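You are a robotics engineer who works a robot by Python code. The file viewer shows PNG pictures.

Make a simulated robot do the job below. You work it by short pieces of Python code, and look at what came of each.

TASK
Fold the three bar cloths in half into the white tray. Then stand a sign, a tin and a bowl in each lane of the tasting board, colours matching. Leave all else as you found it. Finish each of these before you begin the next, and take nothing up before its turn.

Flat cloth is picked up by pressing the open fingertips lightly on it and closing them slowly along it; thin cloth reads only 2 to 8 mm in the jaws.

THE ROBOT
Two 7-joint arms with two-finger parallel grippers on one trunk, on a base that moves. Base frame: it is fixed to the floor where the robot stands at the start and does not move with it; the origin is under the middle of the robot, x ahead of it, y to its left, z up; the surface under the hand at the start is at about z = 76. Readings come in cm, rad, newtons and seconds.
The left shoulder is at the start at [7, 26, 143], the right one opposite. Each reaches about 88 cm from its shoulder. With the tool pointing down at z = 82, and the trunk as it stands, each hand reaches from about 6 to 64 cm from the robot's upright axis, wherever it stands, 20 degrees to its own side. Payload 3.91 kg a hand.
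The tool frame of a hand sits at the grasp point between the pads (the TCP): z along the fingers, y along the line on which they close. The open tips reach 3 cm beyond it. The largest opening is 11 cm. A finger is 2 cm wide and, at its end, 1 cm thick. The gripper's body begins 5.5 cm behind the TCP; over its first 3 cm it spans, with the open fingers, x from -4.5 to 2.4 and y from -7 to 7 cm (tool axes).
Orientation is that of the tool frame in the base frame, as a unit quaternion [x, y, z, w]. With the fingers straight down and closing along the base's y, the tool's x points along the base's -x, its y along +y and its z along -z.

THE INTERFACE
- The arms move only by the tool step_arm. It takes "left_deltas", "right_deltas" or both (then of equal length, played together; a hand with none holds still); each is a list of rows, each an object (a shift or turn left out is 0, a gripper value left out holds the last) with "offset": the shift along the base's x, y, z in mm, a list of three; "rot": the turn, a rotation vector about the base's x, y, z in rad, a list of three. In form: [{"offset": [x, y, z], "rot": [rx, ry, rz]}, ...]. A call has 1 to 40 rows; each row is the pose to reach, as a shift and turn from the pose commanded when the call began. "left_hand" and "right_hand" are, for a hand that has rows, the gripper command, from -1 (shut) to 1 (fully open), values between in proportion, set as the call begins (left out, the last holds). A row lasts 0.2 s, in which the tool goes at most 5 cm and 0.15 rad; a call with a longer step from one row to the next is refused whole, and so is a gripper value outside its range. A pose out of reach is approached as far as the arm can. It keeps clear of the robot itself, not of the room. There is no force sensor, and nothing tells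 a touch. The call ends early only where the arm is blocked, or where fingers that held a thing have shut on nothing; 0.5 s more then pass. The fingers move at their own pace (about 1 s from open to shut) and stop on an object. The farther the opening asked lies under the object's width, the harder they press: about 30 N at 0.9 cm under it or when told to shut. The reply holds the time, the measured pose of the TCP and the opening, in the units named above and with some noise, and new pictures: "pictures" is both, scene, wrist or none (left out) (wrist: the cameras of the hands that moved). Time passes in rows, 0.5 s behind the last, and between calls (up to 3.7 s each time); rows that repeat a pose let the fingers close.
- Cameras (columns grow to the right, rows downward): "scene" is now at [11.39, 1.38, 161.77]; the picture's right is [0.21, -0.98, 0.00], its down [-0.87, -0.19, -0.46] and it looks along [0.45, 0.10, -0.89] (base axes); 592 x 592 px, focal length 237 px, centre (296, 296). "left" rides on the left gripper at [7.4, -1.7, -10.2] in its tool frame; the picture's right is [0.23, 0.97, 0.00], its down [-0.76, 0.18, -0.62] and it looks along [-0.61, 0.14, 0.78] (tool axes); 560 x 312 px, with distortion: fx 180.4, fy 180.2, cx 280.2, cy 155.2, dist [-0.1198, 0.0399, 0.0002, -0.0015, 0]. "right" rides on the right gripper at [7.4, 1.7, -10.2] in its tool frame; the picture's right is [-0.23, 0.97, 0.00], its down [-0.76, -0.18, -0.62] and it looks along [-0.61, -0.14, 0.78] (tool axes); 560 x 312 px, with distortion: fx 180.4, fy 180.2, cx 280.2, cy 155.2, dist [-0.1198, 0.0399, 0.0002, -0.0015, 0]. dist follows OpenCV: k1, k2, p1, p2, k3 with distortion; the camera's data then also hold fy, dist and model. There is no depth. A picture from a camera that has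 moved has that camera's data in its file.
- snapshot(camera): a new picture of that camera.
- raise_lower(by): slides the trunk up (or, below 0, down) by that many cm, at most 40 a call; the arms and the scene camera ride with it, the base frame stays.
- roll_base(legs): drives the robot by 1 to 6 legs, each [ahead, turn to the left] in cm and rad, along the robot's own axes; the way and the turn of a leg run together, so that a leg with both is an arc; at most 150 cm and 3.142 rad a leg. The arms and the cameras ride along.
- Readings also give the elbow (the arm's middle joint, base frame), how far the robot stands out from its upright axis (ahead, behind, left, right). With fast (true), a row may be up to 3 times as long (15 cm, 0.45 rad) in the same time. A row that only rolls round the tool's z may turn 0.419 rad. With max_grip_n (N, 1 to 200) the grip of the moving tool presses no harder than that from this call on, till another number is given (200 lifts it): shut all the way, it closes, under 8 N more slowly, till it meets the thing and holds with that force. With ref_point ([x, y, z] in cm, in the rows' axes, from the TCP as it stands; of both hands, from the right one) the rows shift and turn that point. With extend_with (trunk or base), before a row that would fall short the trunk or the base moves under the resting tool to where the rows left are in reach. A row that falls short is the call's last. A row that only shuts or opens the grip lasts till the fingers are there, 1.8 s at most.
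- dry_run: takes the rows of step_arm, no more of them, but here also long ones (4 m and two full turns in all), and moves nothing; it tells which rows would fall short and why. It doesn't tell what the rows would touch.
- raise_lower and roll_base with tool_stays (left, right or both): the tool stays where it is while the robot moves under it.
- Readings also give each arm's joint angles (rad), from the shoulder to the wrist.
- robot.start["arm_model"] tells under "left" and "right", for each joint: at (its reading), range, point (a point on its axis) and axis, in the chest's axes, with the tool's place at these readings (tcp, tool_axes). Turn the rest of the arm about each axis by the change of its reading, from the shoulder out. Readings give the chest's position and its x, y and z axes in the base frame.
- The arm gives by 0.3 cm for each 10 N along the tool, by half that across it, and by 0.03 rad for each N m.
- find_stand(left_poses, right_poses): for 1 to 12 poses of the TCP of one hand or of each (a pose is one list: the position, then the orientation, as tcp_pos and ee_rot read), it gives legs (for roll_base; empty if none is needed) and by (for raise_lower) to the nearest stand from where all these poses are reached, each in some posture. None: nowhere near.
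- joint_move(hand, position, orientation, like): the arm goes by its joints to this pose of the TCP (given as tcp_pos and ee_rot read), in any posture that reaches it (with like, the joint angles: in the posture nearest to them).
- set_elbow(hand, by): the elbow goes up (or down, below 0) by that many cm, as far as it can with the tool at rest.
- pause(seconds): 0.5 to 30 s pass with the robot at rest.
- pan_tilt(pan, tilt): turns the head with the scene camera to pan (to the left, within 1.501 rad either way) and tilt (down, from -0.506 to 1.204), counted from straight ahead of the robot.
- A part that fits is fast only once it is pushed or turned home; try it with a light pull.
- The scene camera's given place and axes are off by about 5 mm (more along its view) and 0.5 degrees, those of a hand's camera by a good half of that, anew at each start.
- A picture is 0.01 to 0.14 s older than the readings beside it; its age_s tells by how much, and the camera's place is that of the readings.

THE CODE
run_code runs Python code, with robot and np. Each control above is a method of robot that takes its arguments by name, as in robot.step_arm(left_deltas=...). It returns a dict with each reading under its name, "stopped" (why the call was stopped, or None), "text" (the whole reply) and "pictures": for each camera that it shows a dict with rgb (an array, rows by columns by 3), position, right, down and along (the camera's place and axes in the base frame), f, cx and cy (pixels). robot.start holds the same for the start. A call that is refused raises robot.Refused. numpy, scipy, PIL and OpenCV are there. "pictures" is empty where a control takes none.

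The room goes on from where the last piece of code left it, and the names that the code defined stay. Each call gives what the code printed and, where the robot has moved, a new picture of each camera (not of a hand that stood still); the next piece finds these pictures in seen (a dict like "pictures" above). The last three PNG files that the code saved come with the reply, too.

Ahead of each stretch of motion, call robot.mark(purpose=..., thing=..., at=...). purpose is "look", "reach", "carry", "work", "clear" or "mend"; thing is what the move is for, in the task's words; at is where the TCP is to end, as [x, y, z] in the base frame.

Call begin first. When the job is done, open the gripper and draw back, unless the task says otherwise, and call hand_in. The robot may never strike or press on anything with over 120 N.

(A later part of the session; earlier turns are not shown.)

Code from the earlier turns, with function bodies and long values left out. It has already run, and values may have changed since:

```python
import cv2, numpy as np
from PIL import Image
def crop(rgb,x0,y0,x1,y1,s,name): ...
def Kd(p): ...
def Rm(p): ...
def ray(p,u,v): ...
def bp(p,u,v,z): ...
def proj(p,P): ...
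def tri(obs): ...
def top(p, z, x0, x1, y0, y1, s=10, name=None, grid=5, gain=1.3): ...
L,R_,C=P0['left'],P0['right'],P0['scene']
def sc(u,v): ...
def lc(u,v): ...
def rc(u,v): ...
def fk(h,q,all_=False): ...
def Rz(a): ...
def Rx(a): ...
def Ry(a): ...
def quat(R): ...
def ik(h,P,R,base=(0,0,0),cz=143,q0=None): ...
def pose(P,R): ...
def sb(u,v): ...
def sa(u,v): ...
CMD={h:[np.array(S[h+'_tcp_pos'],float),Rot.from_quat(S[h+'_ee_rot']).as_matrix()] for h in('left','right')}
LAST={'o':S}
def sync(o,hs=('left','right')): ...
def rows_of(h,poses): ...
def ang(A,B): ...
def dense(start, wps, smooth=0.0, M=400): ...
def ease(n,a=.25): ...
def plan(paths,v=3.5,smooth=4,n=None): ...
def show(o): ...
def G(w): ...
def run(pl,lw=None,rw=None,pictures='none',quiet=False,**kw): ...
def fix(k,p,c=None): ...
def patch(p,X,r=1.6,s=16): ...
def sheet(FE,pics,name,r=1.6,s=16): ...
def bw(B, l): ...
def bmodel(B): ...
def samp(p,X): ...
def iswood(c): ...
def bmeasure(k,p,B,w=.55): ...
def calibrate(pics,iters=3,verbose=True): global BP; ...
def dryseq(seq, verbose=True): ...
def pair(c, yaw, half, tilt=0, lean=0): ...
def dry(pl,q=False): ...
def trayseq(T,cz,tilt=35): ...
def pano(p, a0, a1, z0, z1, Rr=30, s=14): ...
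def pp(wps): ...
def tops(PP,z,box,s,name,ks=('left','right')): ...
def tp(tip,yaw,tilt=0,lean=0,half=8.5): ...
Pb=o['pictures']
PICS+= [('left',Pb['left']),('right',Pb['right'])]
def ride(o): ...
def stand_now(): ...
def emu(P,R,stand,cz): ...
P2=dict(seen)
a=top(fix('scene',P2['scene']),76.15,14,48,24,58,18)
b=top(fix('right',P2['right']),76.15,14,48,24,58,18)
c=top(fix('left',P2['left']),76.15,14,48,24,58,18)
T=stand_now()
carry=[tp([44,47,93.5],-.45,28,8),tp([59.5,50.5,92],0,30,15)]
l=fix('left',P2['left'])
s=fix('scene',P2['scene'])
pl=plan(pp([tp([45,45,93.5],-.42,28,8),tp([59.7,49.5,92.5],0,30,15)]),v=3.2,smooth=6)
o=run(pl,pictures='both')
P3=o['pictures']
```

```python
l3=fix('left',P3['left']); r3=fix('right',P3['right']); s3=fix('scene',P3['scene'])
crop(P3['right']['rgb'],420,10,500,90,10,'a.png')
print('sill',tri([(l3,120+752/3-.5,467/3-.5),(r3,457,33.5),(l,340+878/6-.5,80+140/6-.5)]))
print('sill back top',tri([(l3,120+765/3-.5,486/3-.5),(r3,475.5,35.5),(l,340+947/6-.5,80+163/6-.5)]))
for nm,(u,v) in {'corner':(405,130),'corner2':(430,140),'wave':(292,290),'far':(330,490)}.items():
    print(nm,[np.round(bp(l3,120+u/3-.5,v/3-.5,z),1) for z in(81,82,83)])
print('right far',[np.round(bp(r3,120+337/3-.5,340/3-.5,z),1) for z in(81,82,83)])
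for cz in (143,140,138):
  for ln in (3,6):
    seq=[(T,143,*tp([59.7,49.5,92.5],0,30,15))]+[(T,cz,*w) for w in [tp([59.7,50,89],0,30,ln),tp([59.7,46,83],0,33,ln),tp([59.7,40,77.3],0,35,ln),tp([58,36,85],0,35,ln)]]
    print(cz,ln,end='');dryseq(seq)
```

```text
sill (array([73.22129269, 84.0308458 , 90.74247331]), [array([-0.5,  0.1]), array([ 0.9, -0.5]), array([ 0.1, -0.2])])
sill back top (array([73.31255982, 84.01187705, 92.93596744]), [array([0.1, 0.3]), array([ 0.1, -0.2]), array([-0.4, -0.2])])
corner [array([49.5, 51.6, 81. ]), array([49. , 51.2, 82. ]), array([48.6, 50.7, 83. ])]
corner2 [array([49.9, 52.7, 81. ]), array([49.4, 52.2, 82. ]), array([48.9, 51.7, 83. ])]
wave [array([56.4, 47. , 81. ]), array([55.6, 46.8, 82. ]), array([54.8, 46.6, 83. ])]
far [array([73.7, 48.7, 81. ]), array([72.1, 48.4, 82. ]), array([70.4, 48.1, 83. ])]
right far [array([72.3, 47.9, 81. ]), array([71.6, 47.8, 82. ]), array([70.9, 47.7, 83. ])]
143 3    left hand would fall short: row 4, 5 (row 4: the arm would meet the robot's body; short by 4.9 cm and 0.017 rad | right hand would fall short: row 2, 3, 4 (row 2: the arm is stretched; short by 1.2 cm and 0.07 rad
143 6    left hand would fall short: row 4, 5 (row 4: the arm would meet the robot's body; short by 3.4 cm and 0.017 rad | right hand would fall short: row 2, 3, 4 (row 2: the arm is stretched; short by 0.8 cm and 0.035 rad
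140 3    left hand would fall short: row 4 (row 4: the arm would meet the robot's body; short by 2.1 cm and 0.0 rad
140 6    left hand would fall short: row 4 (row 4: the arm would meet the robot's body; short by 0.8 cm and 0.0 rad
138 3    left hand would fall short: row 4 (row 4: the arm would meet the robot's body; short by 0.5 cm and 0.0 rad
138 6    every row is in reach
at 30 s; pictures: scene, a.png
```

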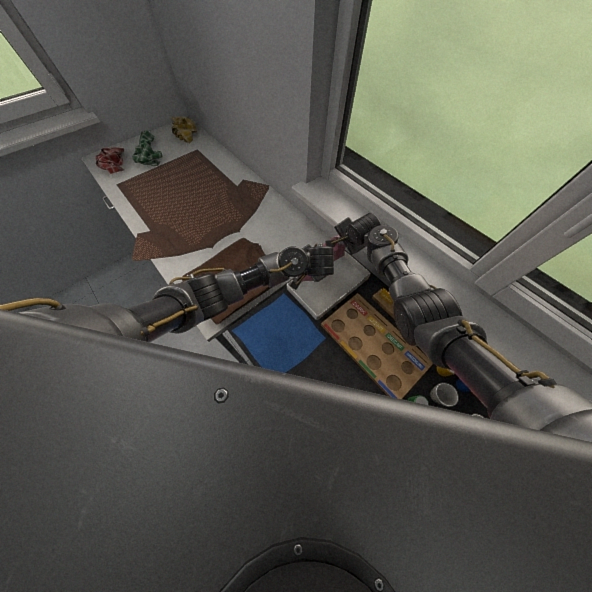

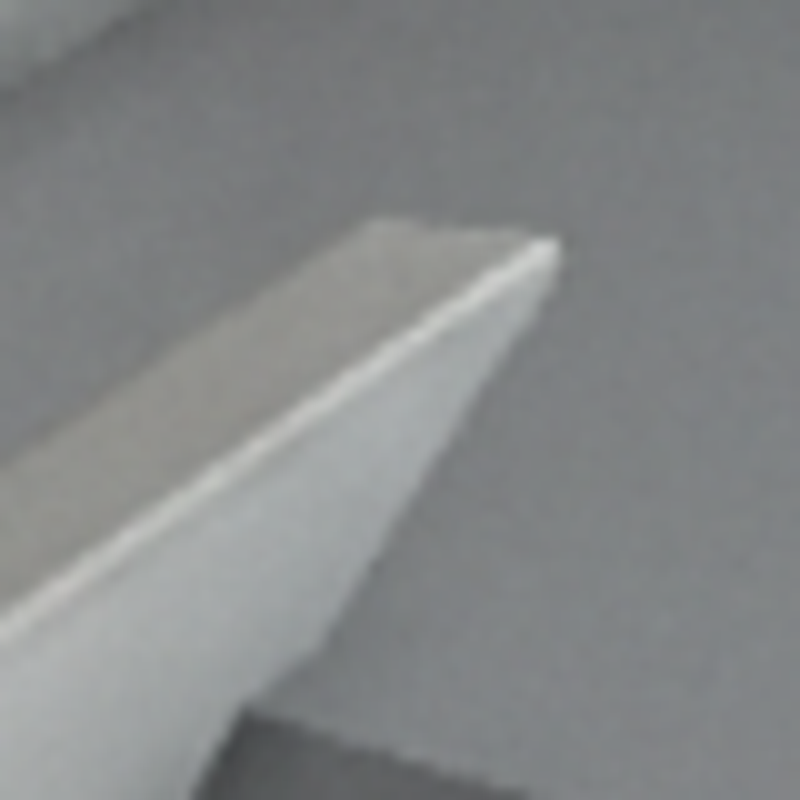

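```python
XC=59.5
lay=lambda dz=0,ln=6:[tp([XC,47.8,86.2+dz],0,30,ln),tp([XC,44.2,82.7+dz],0,31,ln),tp([XC,41.7,79.6+dz],0,32,ln),tp([XC,40.5,77.8+dz],0,32,ln)]
for cz in (137,135):
    dryseq([(T,cz,*w) for w in [tp([59.7,49.5,92.5],0,30,15),tp([XC,50,89],0,30,6)]+lay()+[tp([XC-.5,38.5,84],0,32,6)]])
robot.mark(purpose='carry',thing='pink bar cloth',at=tp([XC,50,89],0,30,6)[0][0].round(1).tolist())
o=robot.raise_lower(by=-6.5,tool_stays='both'); LAST['o']=o; show(o)
pl=plan(pp([tp([XC,50,89],0,30,6)]),n=5,smooth=0)
o=dry(pl); assert 'every row' in o['text']
o=run(pl,pictures='both')
P4=o['pictures']
crop(P4['right']['rgb'],120,0,440,220,3,'b.png')
crop(P4['left']['rgb'],120,0,440,220,3,'c.png')
```

```text
every row is in reach
    every row is in reach
stopped: None t 31.2
left [50.75, 48.12, 95.04] err [0.33 0.07 0.03] rot err 0.004 w 0.22 elbow [16.5, 46.8, 106.5] q [0.606, 0.089, -0.85, 1.518, -0.396, -1.67, 0.449]
right [67.41, 48.18, 95.03] err [-0.01  0.13  0.02] rot err 0.011 w 0.2 elbow [49.01, 11.6, 111.0] q [0.747, -0.112, -0.374, 0.955, -0.41, -1.075, 1.545]
base [8.88, 6.66, 0.656] chest [9.01, 6.95, 136.52] out [74.0, 28.0, 34.0, 32.0]
    every row is in reach
stopped: None t 32.7
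left [50.87, 48.56, 91.55] err [ 0.18  0.05 -0.03] rot err 0.008 w 0.22 elbow [18.7, 45.5, 107.3] q [0.639, 0.026, -0.869, 1.312, -0.37, -1.689, 0.452]
right [67.71, 48.6, 91.56] err [ 0.02  0.09 -0.02] rot err 0.009 w 0.2 elbow [50.4, 13.7, 114.0] q [0.845, -0.145, -0.229, 0.632, -0.501, -0.93, 1.443]
base [8.88, 6.66, 0.656] chest [9.03, 6.95, 136.52] out [75.0, 28.0, 33.0, 32.0]
at 33 s; pictures: scene, right, left, b.png, c.png
```

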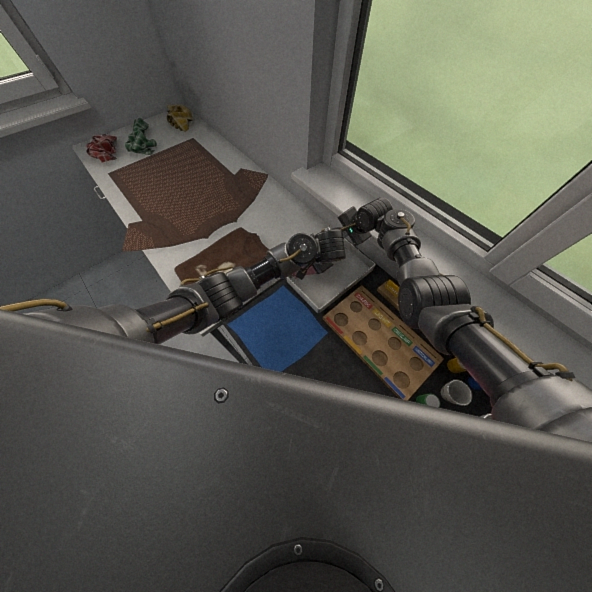

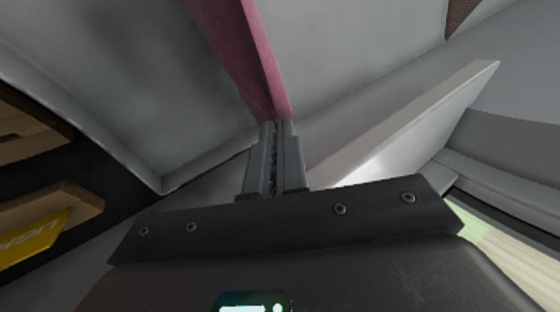

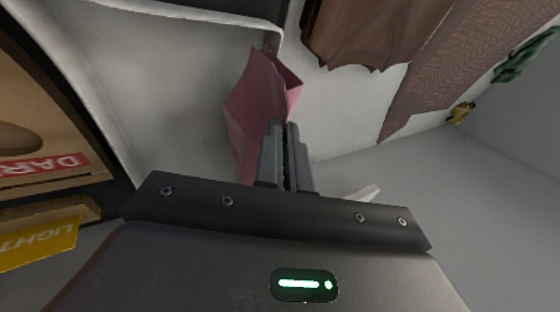

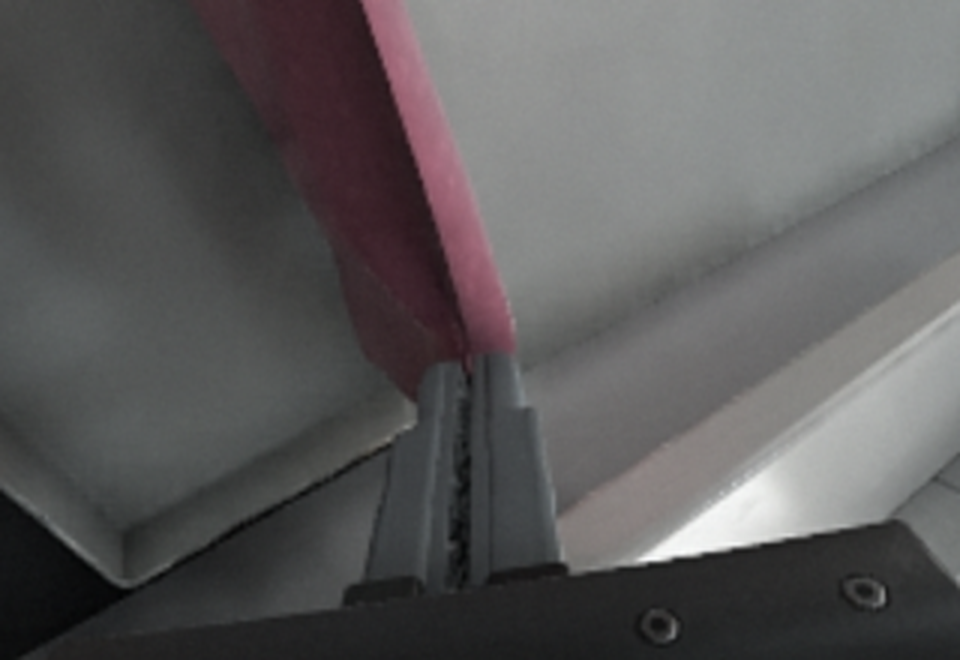

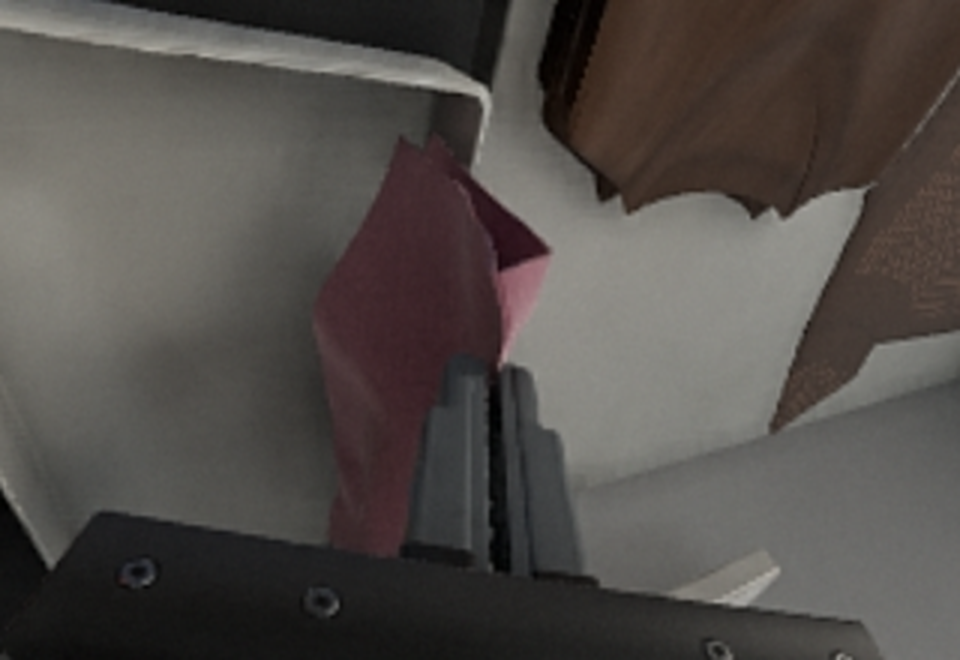

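```python
def wider(w,d=.2): return ((w[0][0]-[d,0,0],w[0][1]),w[1])
pl=plan(pp([wider(w) for w in lay()]),n=12,smooth=2)
o=dry(pl); assert 'every row' in o['text']
robot.mark(purpose='work',thing='pink bar cloth',at=pl['left'][-1][0].round(1).tolist())
o=run(pl,pictures='both')
P5=o['pictures']
crop(P5['right']['rgb'],120,0,520,220,3,'b.png')
crop(P5['left']['rgb'],120,0,520,220,3,'c.png')
Image.fromarray(np.hstack([top(fix(k,P5[k]),76.7,42,78,32,58,18,grid=2,gain=1.6) for k in('scene','left','right')])).save('a.png')
```

```text
every row is in reach
stopped: None t 37.3
left [50.73, 38.97, 80.39] err [0.24 0.05 0.06] rot err 0.005 w 0.22 elbow [21.6, 39.5, 107.3] q [0.639, -0.133, -1.262, 0.935, -0.195, -1.459, 0.658]
right [67.61, 39.0, 80.32] err [-0.08  0.08 -0.01] rot err 0.003 w 0.2 elbow [48.8, 6.3, 107.3] q [0.609, -0.014, -0.213, 0.716, -0.515, -0.731, 1.358]
base [8.88, 6.66, 0.656] chest [9.01, 6.9, 136.53] out [68.0, 28.0, 32.0, 32.0]
at 37 s; pictures: scene, right, left, b.png, c.png, a.png
```

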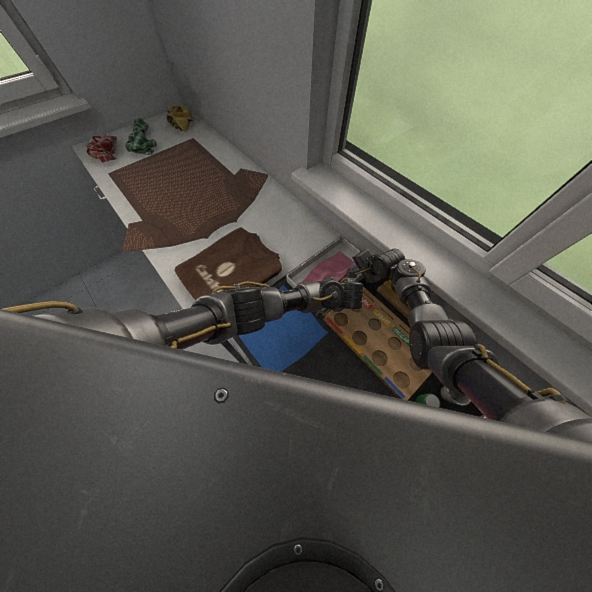

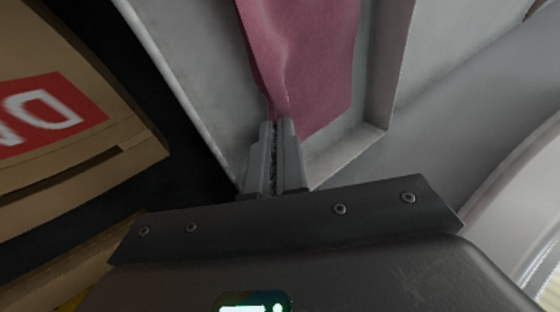

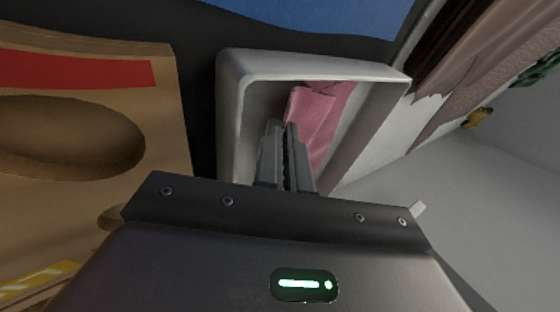

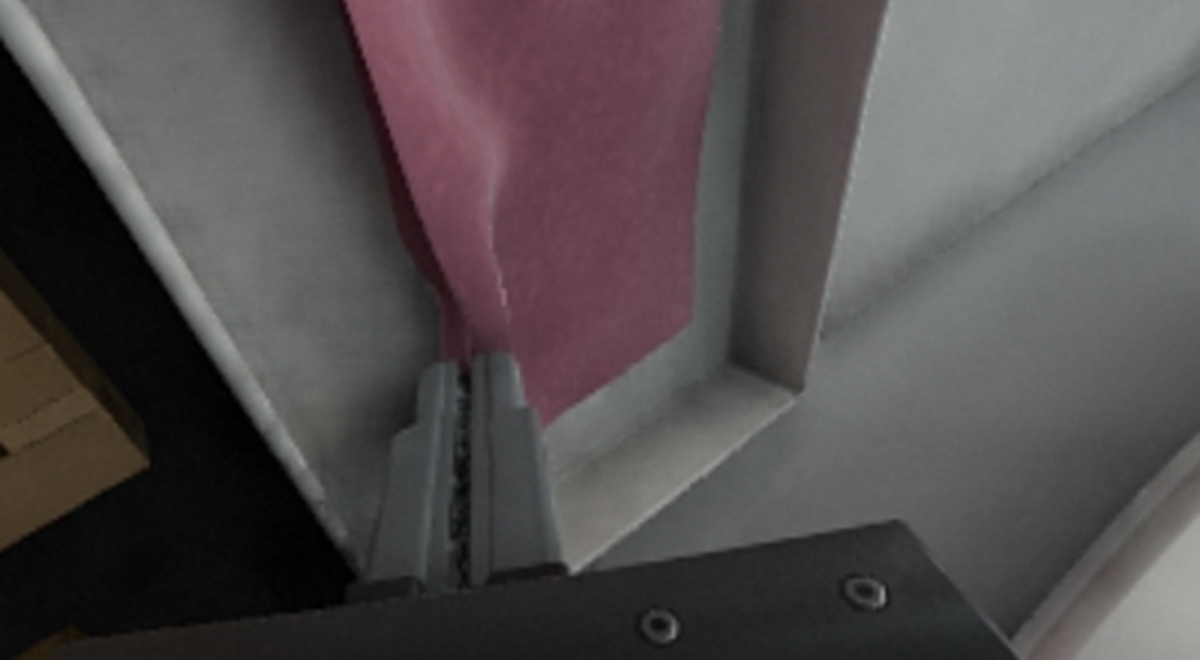

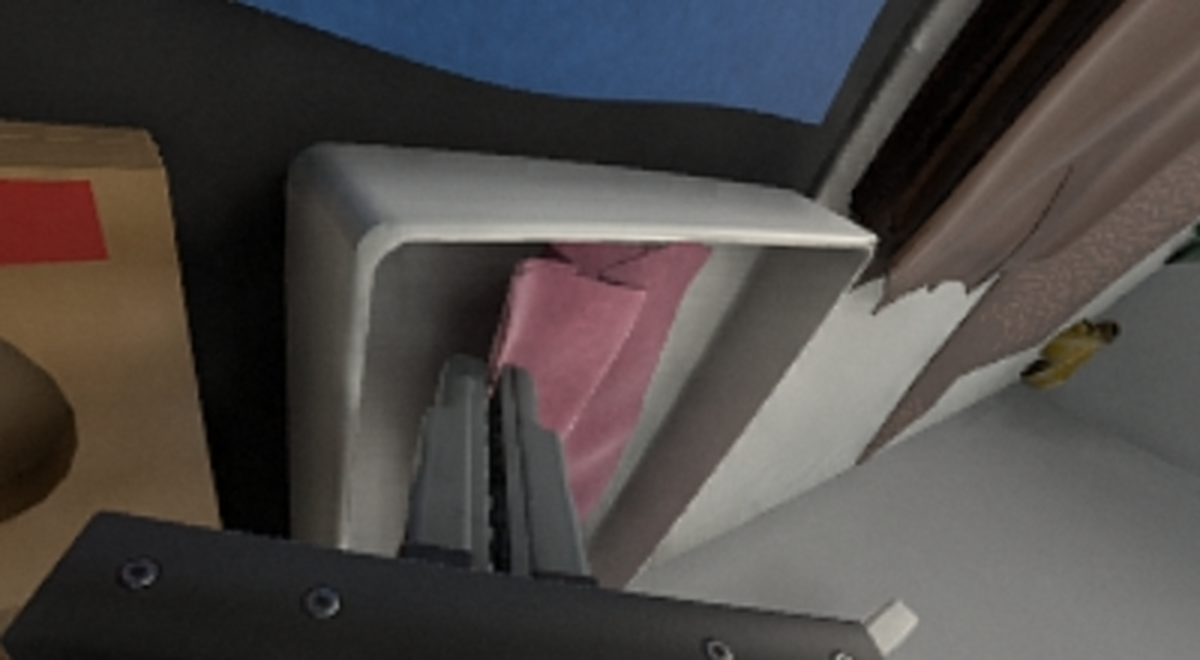

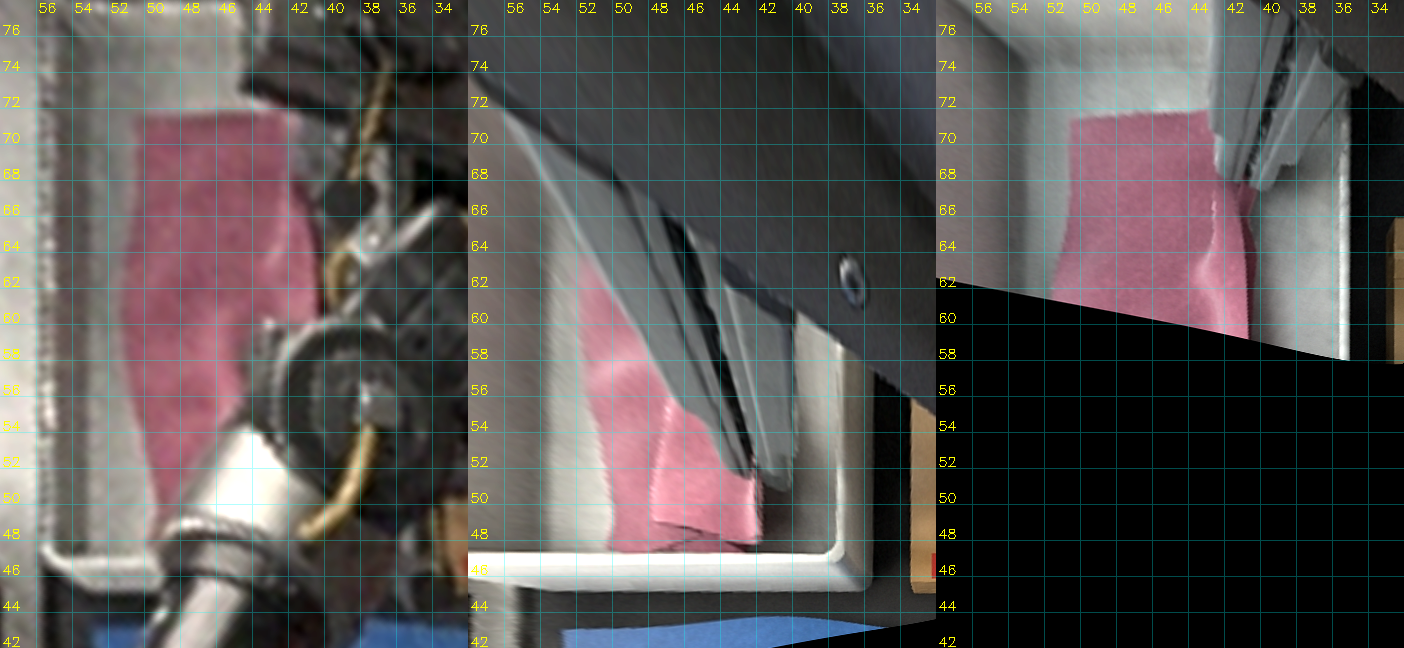

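```python
pl=plan(pp([wider(tp([XC,39.3,80.2],0,32,6)),wider(tp([XC-1,36.5,85],0,30,6))]),n=7,smooth=1)
for h in pl: pl[h]=[tuple(CMD[h])]*2+pl[h]
o=dry(pl); assert 'every row' in o['text']
robot.mark(purpose='clear',thing='pink bar cloth',at=pl['left'][-1][0].round(1).tolist())
o=run(pl,lw=2.1,rw=2.1,pictures='both')
P6=o['pictures']
def traypics(PP,z=76.7):
    crop(PP['right']['rgb'],160,0,480,200,3.5,'b.png')
    crop(PP['left']['rgb'],160,0,480,200,3.5,'c.png')
    Image.fromarray(np.hstack([top(fix(k,PP[k]),z,42,78,32,58,18,grid=2,gain=1.6) for k in('scene','left','right')])).save('a.png')
traypics(P6)
```

```text
every row is in reach
stopped: None t 40.0
left [49.61, 35.03, 87.52] err [ 0.12  0.02 -0.06] rot err 0.004 w 2.12 elbow [20.0, 39.5, 106.0] q [0.583, -0.108, -1.15, 1.269, -0.241, -1.744, 0.62]
right [66.77, 35.04, 87.53] err [ 0.08  0.03 -0.05] rot err 0.003 w 2.11 elbow [47.0, 2.6, 104.5] q [0.487, 0.023, -0.079, 1.187, -0.845, -1.075, 1.62]
base [8.88, 6.66, 0.656] chest [9.02, 6.96, 136.48] out [66.0, 28.0, 32.0, 32.0]
at 40 s; pictures: scene, right, left, b.png, c.png, a.png
```

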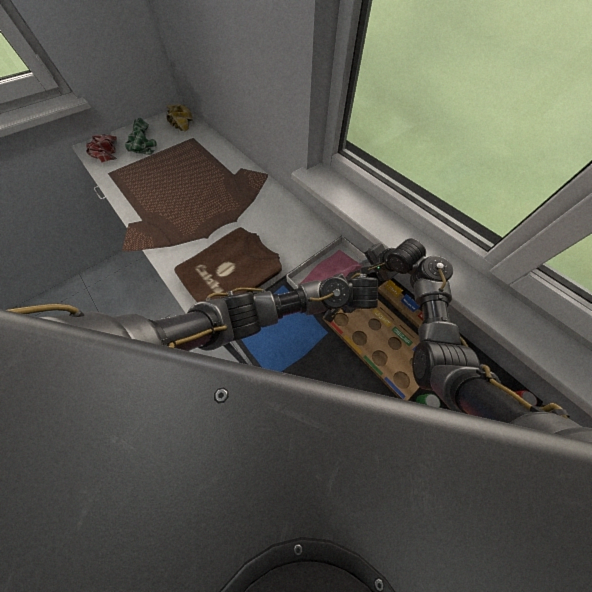

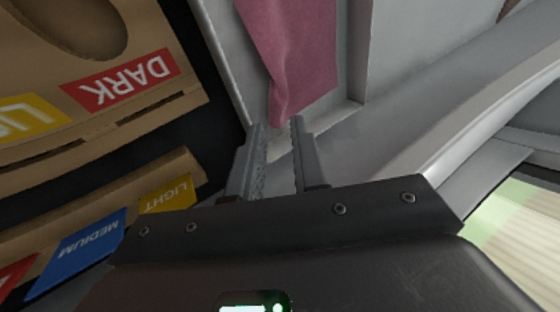

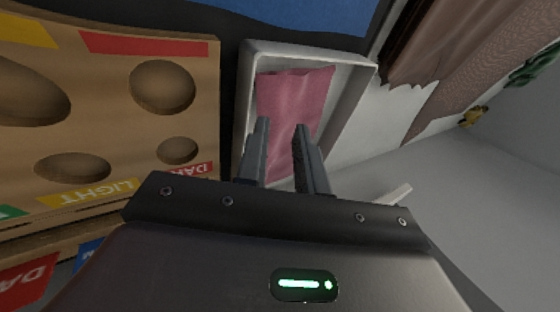

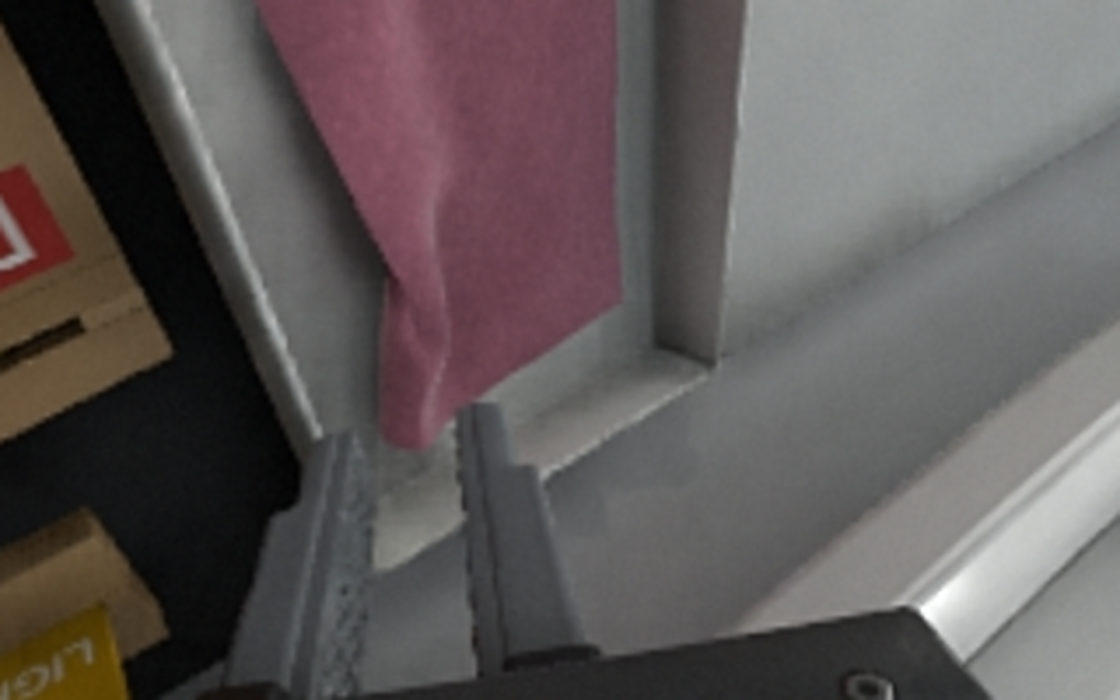

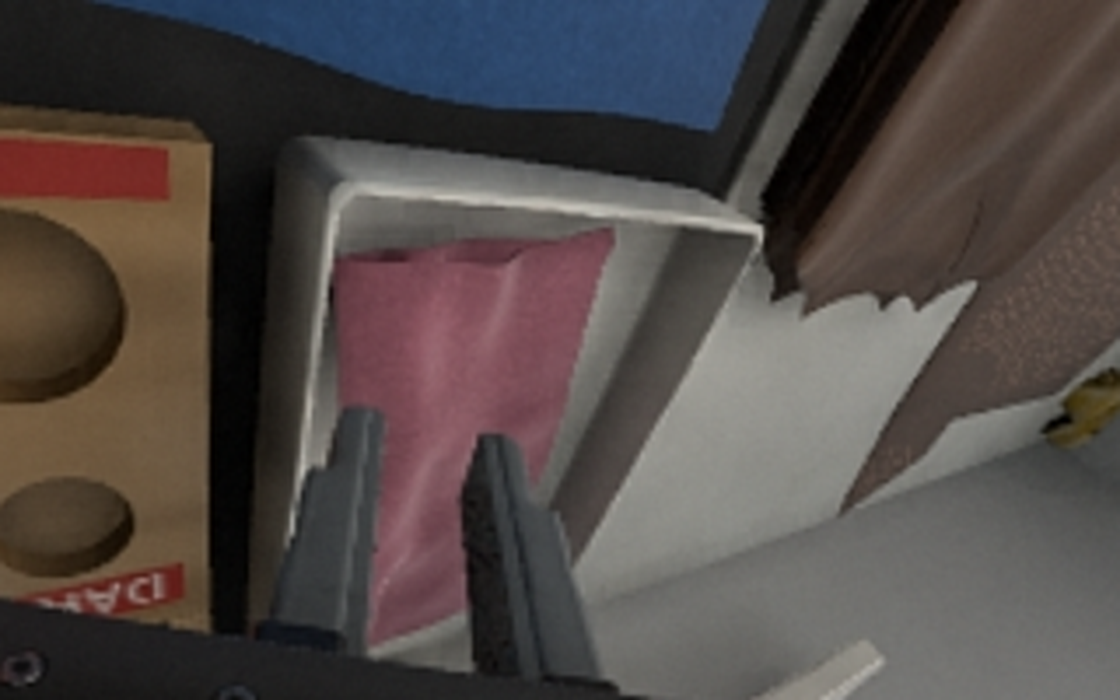

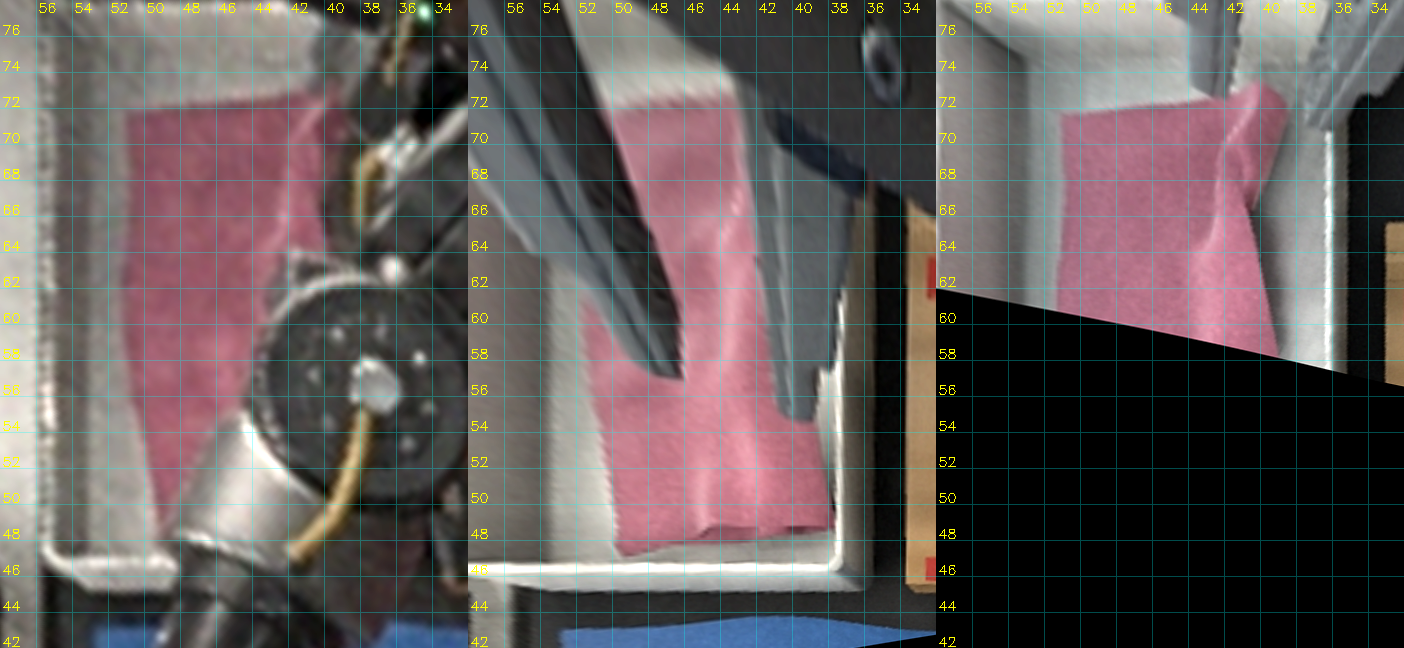

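```python
PICS+=[('left',P6['left']),('right',P6['right']),('scene',P6['scene'])]
top(fix('scene',P4['scene']),76.15,14,48,24,58,24,'a.png',grid=2)
BC=np.array([31.0,40.6,0])
for hd,cz in ((37.6,136.5),(37.6,140),(45,136.5),(50,136.5),(55,136.5),(50,140)):
    B=(T[0],T[1],np.radians(hd))
    for ln in (3,):
        seq=[(T,136.5,*tp([48,39,85],0,22,8))]+[(B,cz,*w) for w in [tp(BC+[4,0,82],0,10,6),tp(BC+[0,0,79],0,0,ln),tp(BC+[0,0,76],0,0,ln),tp(BC+[0,0,82],0,10,ln),tp(BC+[1,1,88],0,25,5),tp(BC+[8,5,92.5],0,30,6)]]+[(T,136.5,*tp([XC,50,92.5],0,30,6))]
        print(hd,cz,ln,end=''); dryseq(seq)
```

```text
37.6 136.5 3    left hand would fall short: row 7, 8 (row 7: joint 6 at its end (1 is at the shoulder); short by 4.6 cm and 0.052 rad | right hand would fall short: row 4 (row 4: the arm would meet the robot's body; short by 1.0 cm and 0.0 rad
37.6 140 3    right hand would fall short: row 3, 4 (row 3: the arm would meet the robot's body; short by 0.9 cm and 0.035 rad
45 136.5 3    left hand would fall short: row 7, 8 (row 7: the arm would meet the robot's body; short by 5.9 cm and 0.07 rad
50 136.5 3    left hand would fall short: row 7, 8 (row 7: the arm would meet the robot's body; short by 6.6 cm and 0.07 rad
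55 136.5 3    left hand would fall short: row 7, 8 (row 7: the arm would meet the robot's body; short by 7.1 cm and 0.07 rad
50 140 3    every row is in reach
at 40 s; pictures: scene, a.png
```

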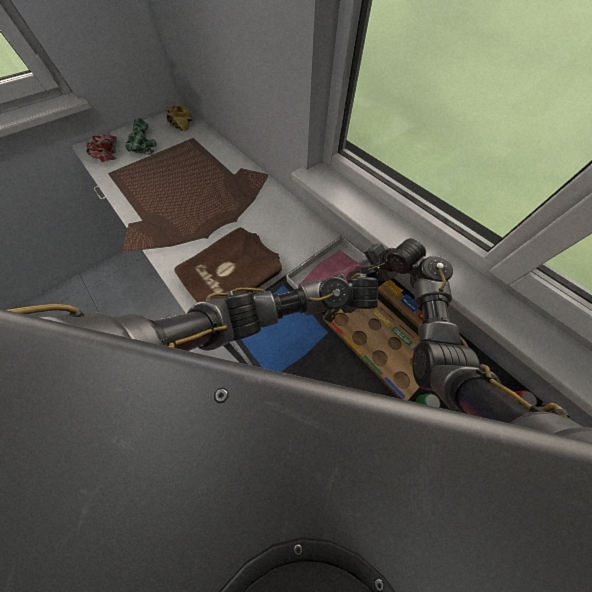

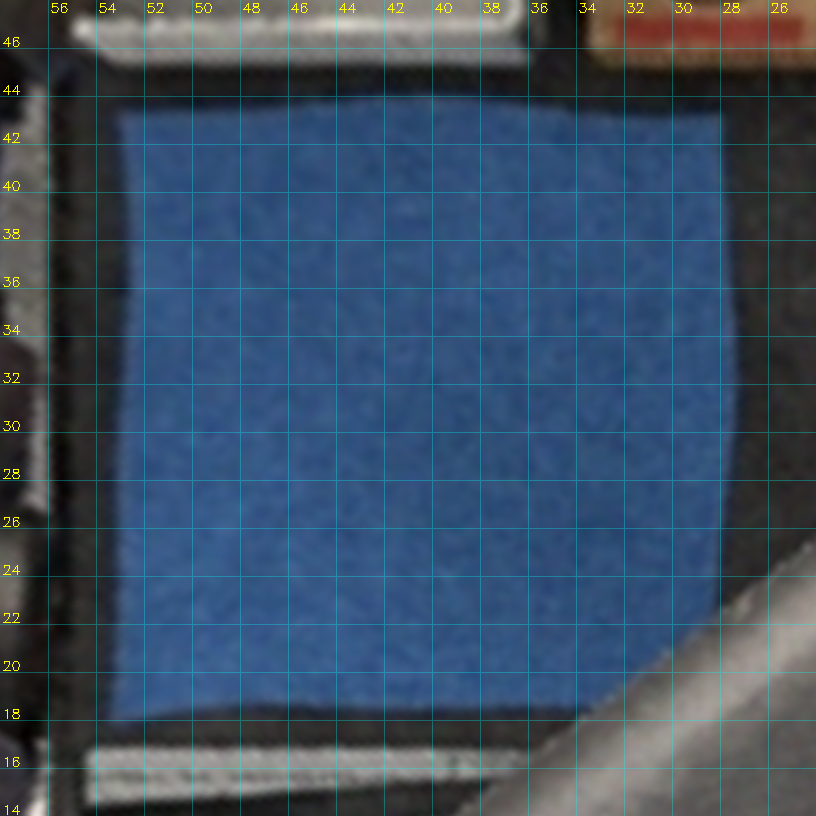

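```python
BC=np.array([31.1,40.5,0]); BY=np.radians(-1.5)
for hd in (37.6,40,42,44):
  B=(T[0],T[1],np.radians(hd))
  for cz in (136.5,):
    for ln in (0,3):
        seq=[(T,136.5,*tp([48,39,85],0,22,8))]+[(B,cz,*w) for w in [tp(BC+[4,0,81],BY,8,6),tp(BC+[0,0,78.5],BY,0,ln),tp(BC+[0,0,76],BY,0,ln),tp(BC+[0,0,82],BY,14,ln),tp(BC+[0,1,86.5],0,28,5)]]
        seq+=[(B,cz,*w) for w in [tp([45,46,87],0,30,6),tp([XC,50,88.8],0,30,6)]+lay(.4)+[tp([XC-1,36.5,85],0,30,6)]]
        print(hd,cz,ln,end=''); dryseq(seq)
```

```text
37.6 136.5 0    every row is in reach
37.6 136.5 3    every row is in reach
40 136.5 0    every row is in reach
40 136.5 3    every row is in reach
42 136.5 0    every row is in reach
42 136.5 3    every row is in reach
44 136.5 0    left hand would fall short: row 12 (row 12: the arm would meet the robot's body; short by 1.3 cm and 0.0 rad
44 136.5 3    left hand would fall short: row 12 (row 12: the arm would meet the robot's body; short by 1.3 cm and 0.0 rad
at 40 s; pictures: scene
```

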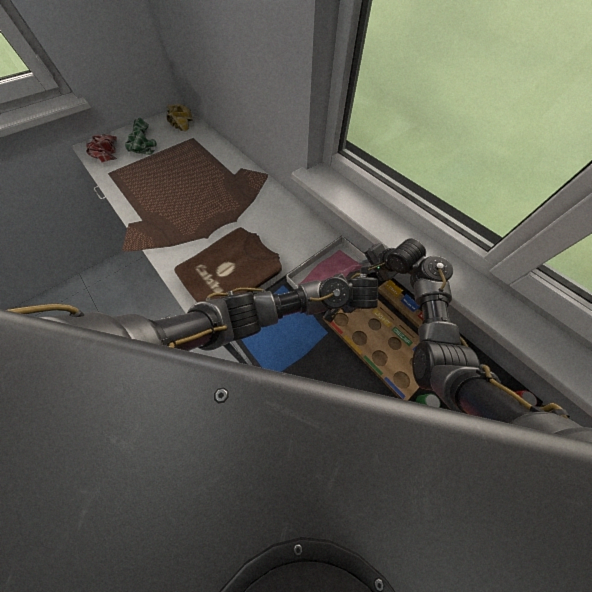

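```python
pl=plan(pp([tp([48,39,85],0,22,8),tp(BC+[4,0,81.6],BY,8,6),tp(BC+[0,0,78.6],BY,0,3)]),v=3.8,smooth=4)
o=dry(pl); assert 'every row' in o['text']
robot.mark(purpose='reach',thing='blue bar cloth',at=pl['left'][-1][0].round(1).tolist())
o=run(pl,lw=5.4,rw=5.4,pictures='both')
P7=o['pictures']
Image.fromarray(np.hstack([top(fix(k,P7[k]),76.15,14,48,24,58,18,grid=2) for k in('left','right')])).save('b.png')
top(fix('scene',P7['scene']),76.8,42,78,32,58,24,'a.png',grid=2,gain=1.6)
```

```text
every row is in reach
stopped: None t 44.1
left [22.45, 40.79, 81.54] err [ 0.    0.06 -0.06] rot err 0.006 w 5.42 elbow [-6.1, 26.7, 99.2] q [-0.264, -0.021, -0.133, 1.97, -0.236, -1.67, -0.321]
right [39.53, 40.36, 81.59] err [ 0.09  0.08 -0.01] rot err 0.006 w 5.41 elbow [42.4, 15.4, 110.4] q [0.71, -0.264, -0.984, 0.78, -1.203, -1.141, 2.787]
base [8.88, 6.66, 0.656] chest [8.99, 6.94, 136.48] out [53.0, 28.0, 32.0, 33.0]
at 44 s; pictures: scene, right, left, b.png, a.png
```

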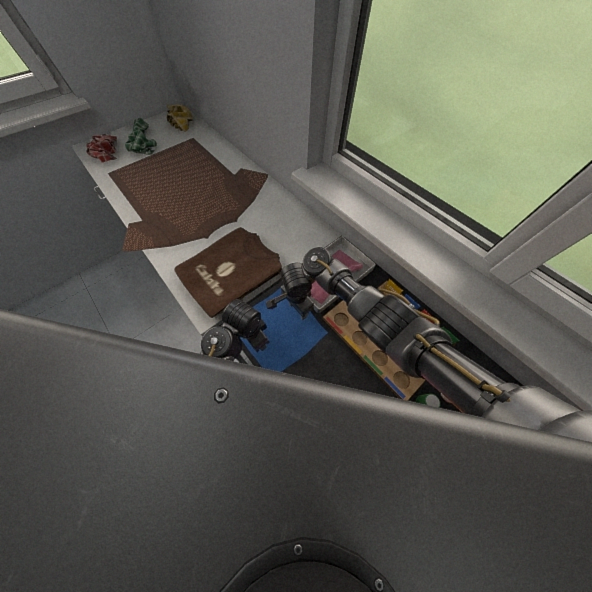

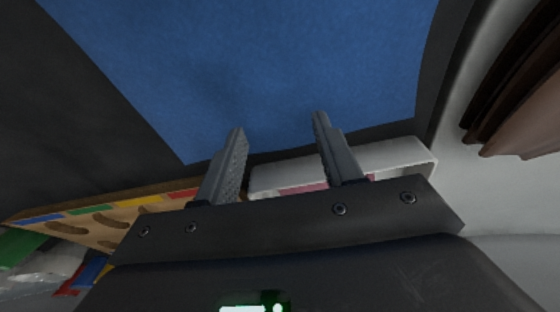

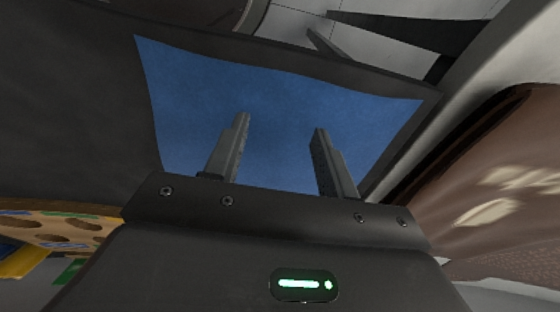

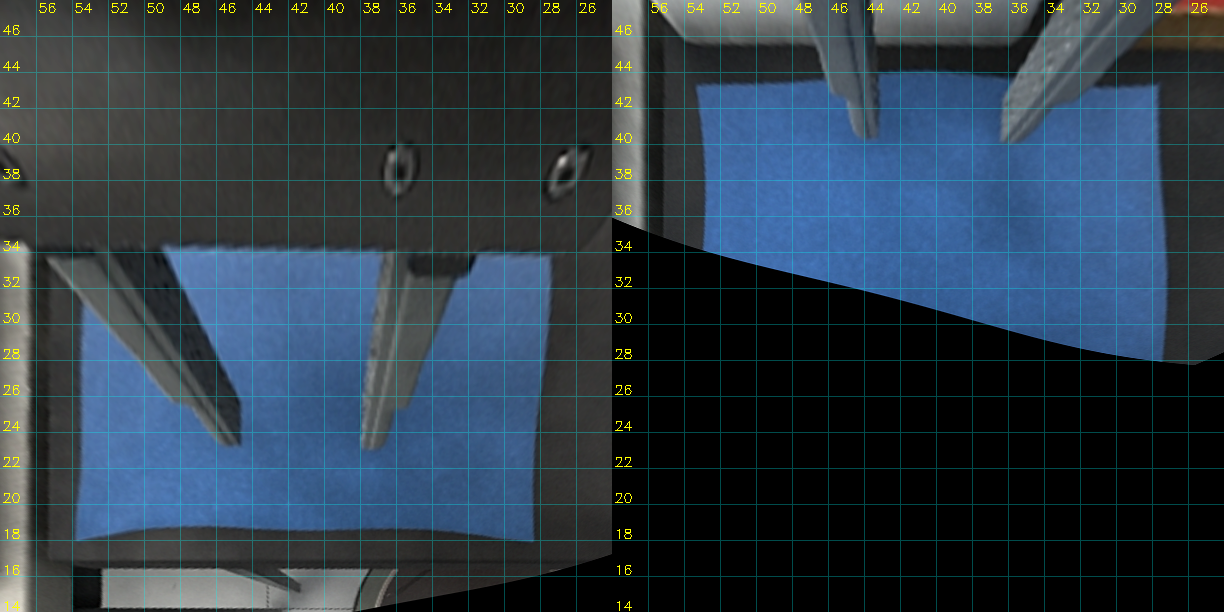

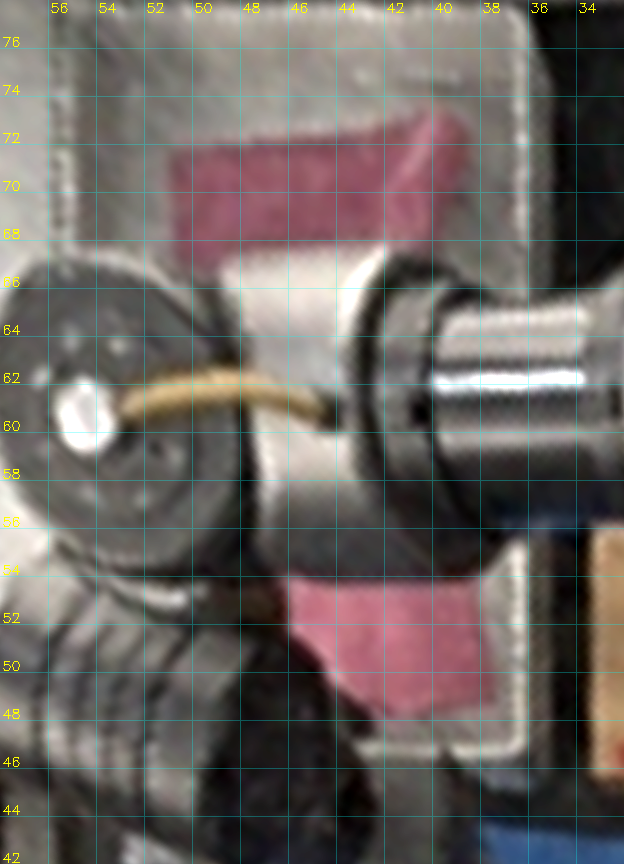

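```python
BC=np.array([31.2,40.57,0]); BY=np.radians(-2)
def pinch(c,yaw,name,lean=3,z=76.03):
    w=tp(c+[0,0,z],yaw,0,lean)
    robot.mark(purpose='reach',thing=name,at=w[0][0].round(1).tolist())
    o=run(plan(pp([w]),n=4,smooth=0)); assert not o['stopped']
    robot.mark(purpose='work',thing=name,at=w[0][0].round(1).tolist())
    o=run({'left':[w[0]]*2,'right':[w[1]]*2},lw=0,rw=0,max_grip_n=7,pictures='wrist')
    return o
o=pinch(BC,BY,'blue bar cloth')
Pb=o['pictures']
Image.fromarray(np.hstack([top(fix(k,Pb[k]),76.15,14,48,24,58,18,grid=2,gain=1.8) for k in('left','right')])).save('b.png')
```

```text
stopped: None t 45.3
left [22.6, 40.96, 79.18] err [0.05 0.09 0.15] rot err 0.005 w 5.42 elbow [-6.3, 27.6, 99.2] q [-0.253, 0.003, -0.15, 1.885, -0.237, -1.59, -0.304]
right [39.64, 40.38, 79.17] err [0.1  0.1  0.14] rot err 0.005 w 5.41 elbow [42.3, 15.9, 110.9] q [0.73, -0.272, -1.098, 0.684, -1.072, -1.019, 2.726]
base [8.88, 6.66, 0.656] chest [8.95, 6.86, 136.6] out [53.0, 28.0, 32.0, 33.0]
stopped: None t 50.3
left [22.66, 40.92, 79.18] err [0.11 0.05 0.15] rot err 0.004 w 0.26 elbow [-6.3, 27.6, 99.2] q [-0.251, 0.005, -0.152, 1.885, -0.239, -1.59, -0.305]
right [39.6, 40.4, 79.17] err [0.06 0.12 0.14] rot err 0.006 w 0.26 elbow [42.3, 15.7, 110.7] q [0.724, -0.267, -1.1, 0.7, -1.07, -1.025, 2.728]
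base [8.88, 6.66, 0.656] chest [8.95, 6.89, 136.58] out [52.0, 28.0, 32.0, 33.0]
at 50 s; pictures: scene, right, left, b.png
```

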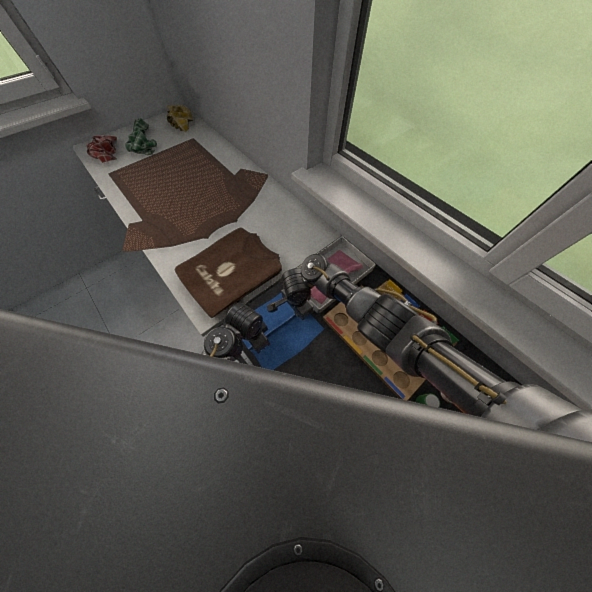

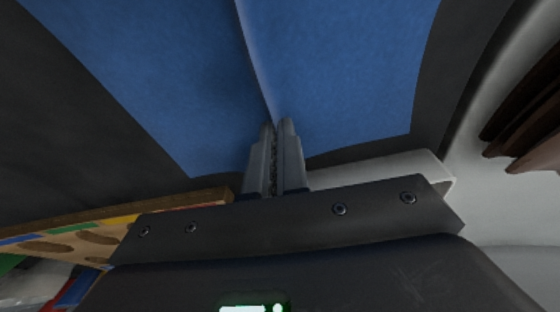

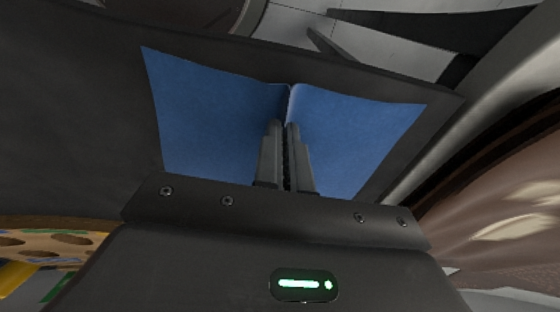

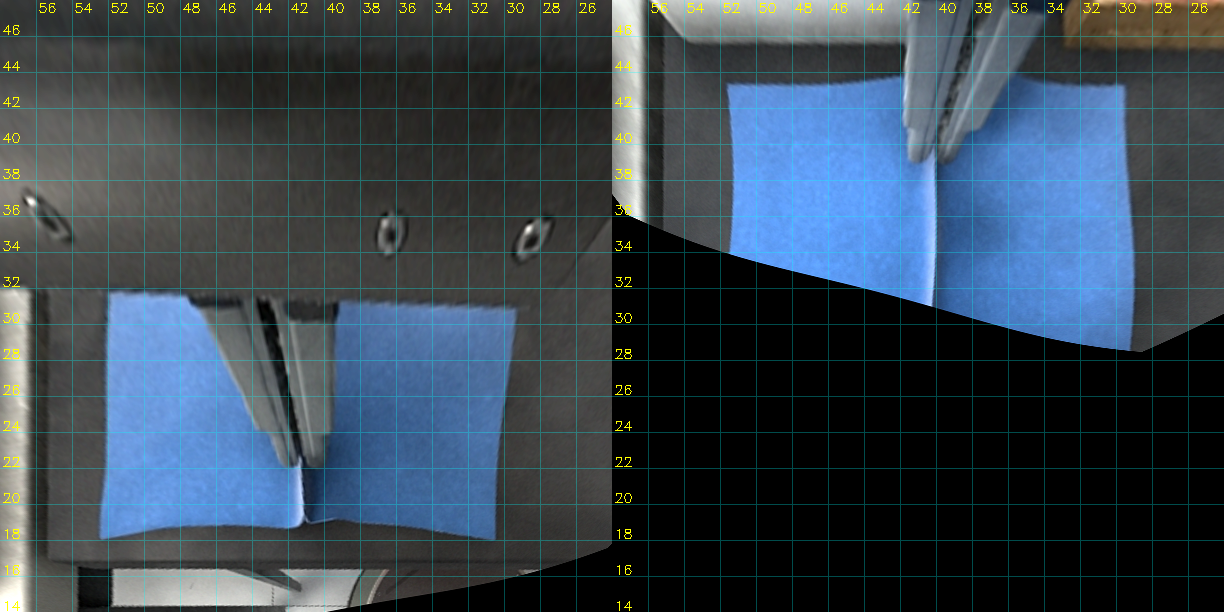

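```python
pl=plan(pp([tp(BC+[0,0,82],BY,12,3),tp(BC+[0,.5,86.5],BY/2,24,4)]),v=2.6,smooth=3)
o=dry(pl); assert 'every row' in o['text']
robot.mark(purpose='work',thing='blue bar cloth',at=(pl['left'][-1][0]+[0,0,6.5]).round(1).tolist())
o=run(pl,lw=0,rw=0,max_grip_n=25); assert not o['stopped'] and o['left_grip_width']>.1 and o['right_grip_width']>.1
def trunk(by):
    z0=LAST['o']['chest position'][2]; o=robot.raise_lower(by=by); LAST['o']=o
    for h in CMD: CMD[h][0]=CMD[h][0]+[0,0,o['chest position'][2]-z0]
    show(o); return o
o=trunk(6.4)
pl=plan(pp([tp([45,46,93.3],0,26,5),tp([XC,50.2,95.4],0,28,5)]),v=3.2,smooth=6)
o=dry(pl); assert 'every row' in o['text']
robot.mark(purpose='carry',thing='blue bar cloth',at=pl['left'][-1][0].round(1).tolist())
o=run(pl,pictures='both')
P8=o['pictures']; traypics(P8)
```

```text
every row is in reach
stopped: None t 52.2
left [22.59, 40.09, 89.22] err [ 0.12  0.09 -0.01] rot err 0.002 w 0.2 elbow [-6.8, 43.7, 100.9] q [0.023, 0.405, -0.841, 2.19, -0.41, -1.937, 0.574]
right [39.58, 39.76, 89.21] err [ 0.11  0.05 -0.02] rot err 0.007 w 0.22 elbow [41.4, 4.7, 103.1] q [0.419, -0.063, -0.768, 1.536, -1.091, -1.321, 2.604]
base [8.88, 6.66, 0.656] chest [9.01, 6.94, 136.56] out [48.0, 28.0, 46.0, 32.0]
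stopped: None t 53.6
left [22.57, 40.1, 95.55] err [ 0.1   0.1  -0.02] rot err 0.003 w 0.2 elbow [-6.9, 43.6, 107.3] q [0.021, 0.403, -0.84, 2.19, -0.412, -1.936, 0.572]
right [39.58, 39.75, 95.56] err [ 0.11  0.04 -0.01] rot err 0.007 w 0.22 elbow [41.4, 4.7, 109.4] q [0.419, -0.063, -0.768, 1.536, -1.096, -1.321, 2.606]
base [8.88, 6.66, 0.656] chest [9.02, 6.96, 142.9] out [48.0, 28.0, 46.0, 32.0]
    every row is in reach
stopped: None t 56.8
left [50.8, 48.89, 98.1] err [0.06 0.09 0.06] rot err 0.006 w 0.2 elbow [18.8, 44.9, 113.5] q [0.627, 0.007, -0.794, 1.302, -0.38, -1.705, 0.405]
right [67.78, 48.85, 98.07] err [0.04 0.05 0.03] rot err 0.007 w 0.22 elbow [53.4, 15.8, 126.2] q [1.044, -0.11, -0.632, 0.351, -0.717, -0.621, 1.869]
base [8.88, 6.66, 0.656] chest [9.01, 6.94, 142.84] out [75.0, 28.0, 33.0, 32.0]
at 57 s; pictures: scene, right, left, b.png, c.png, a.png
```

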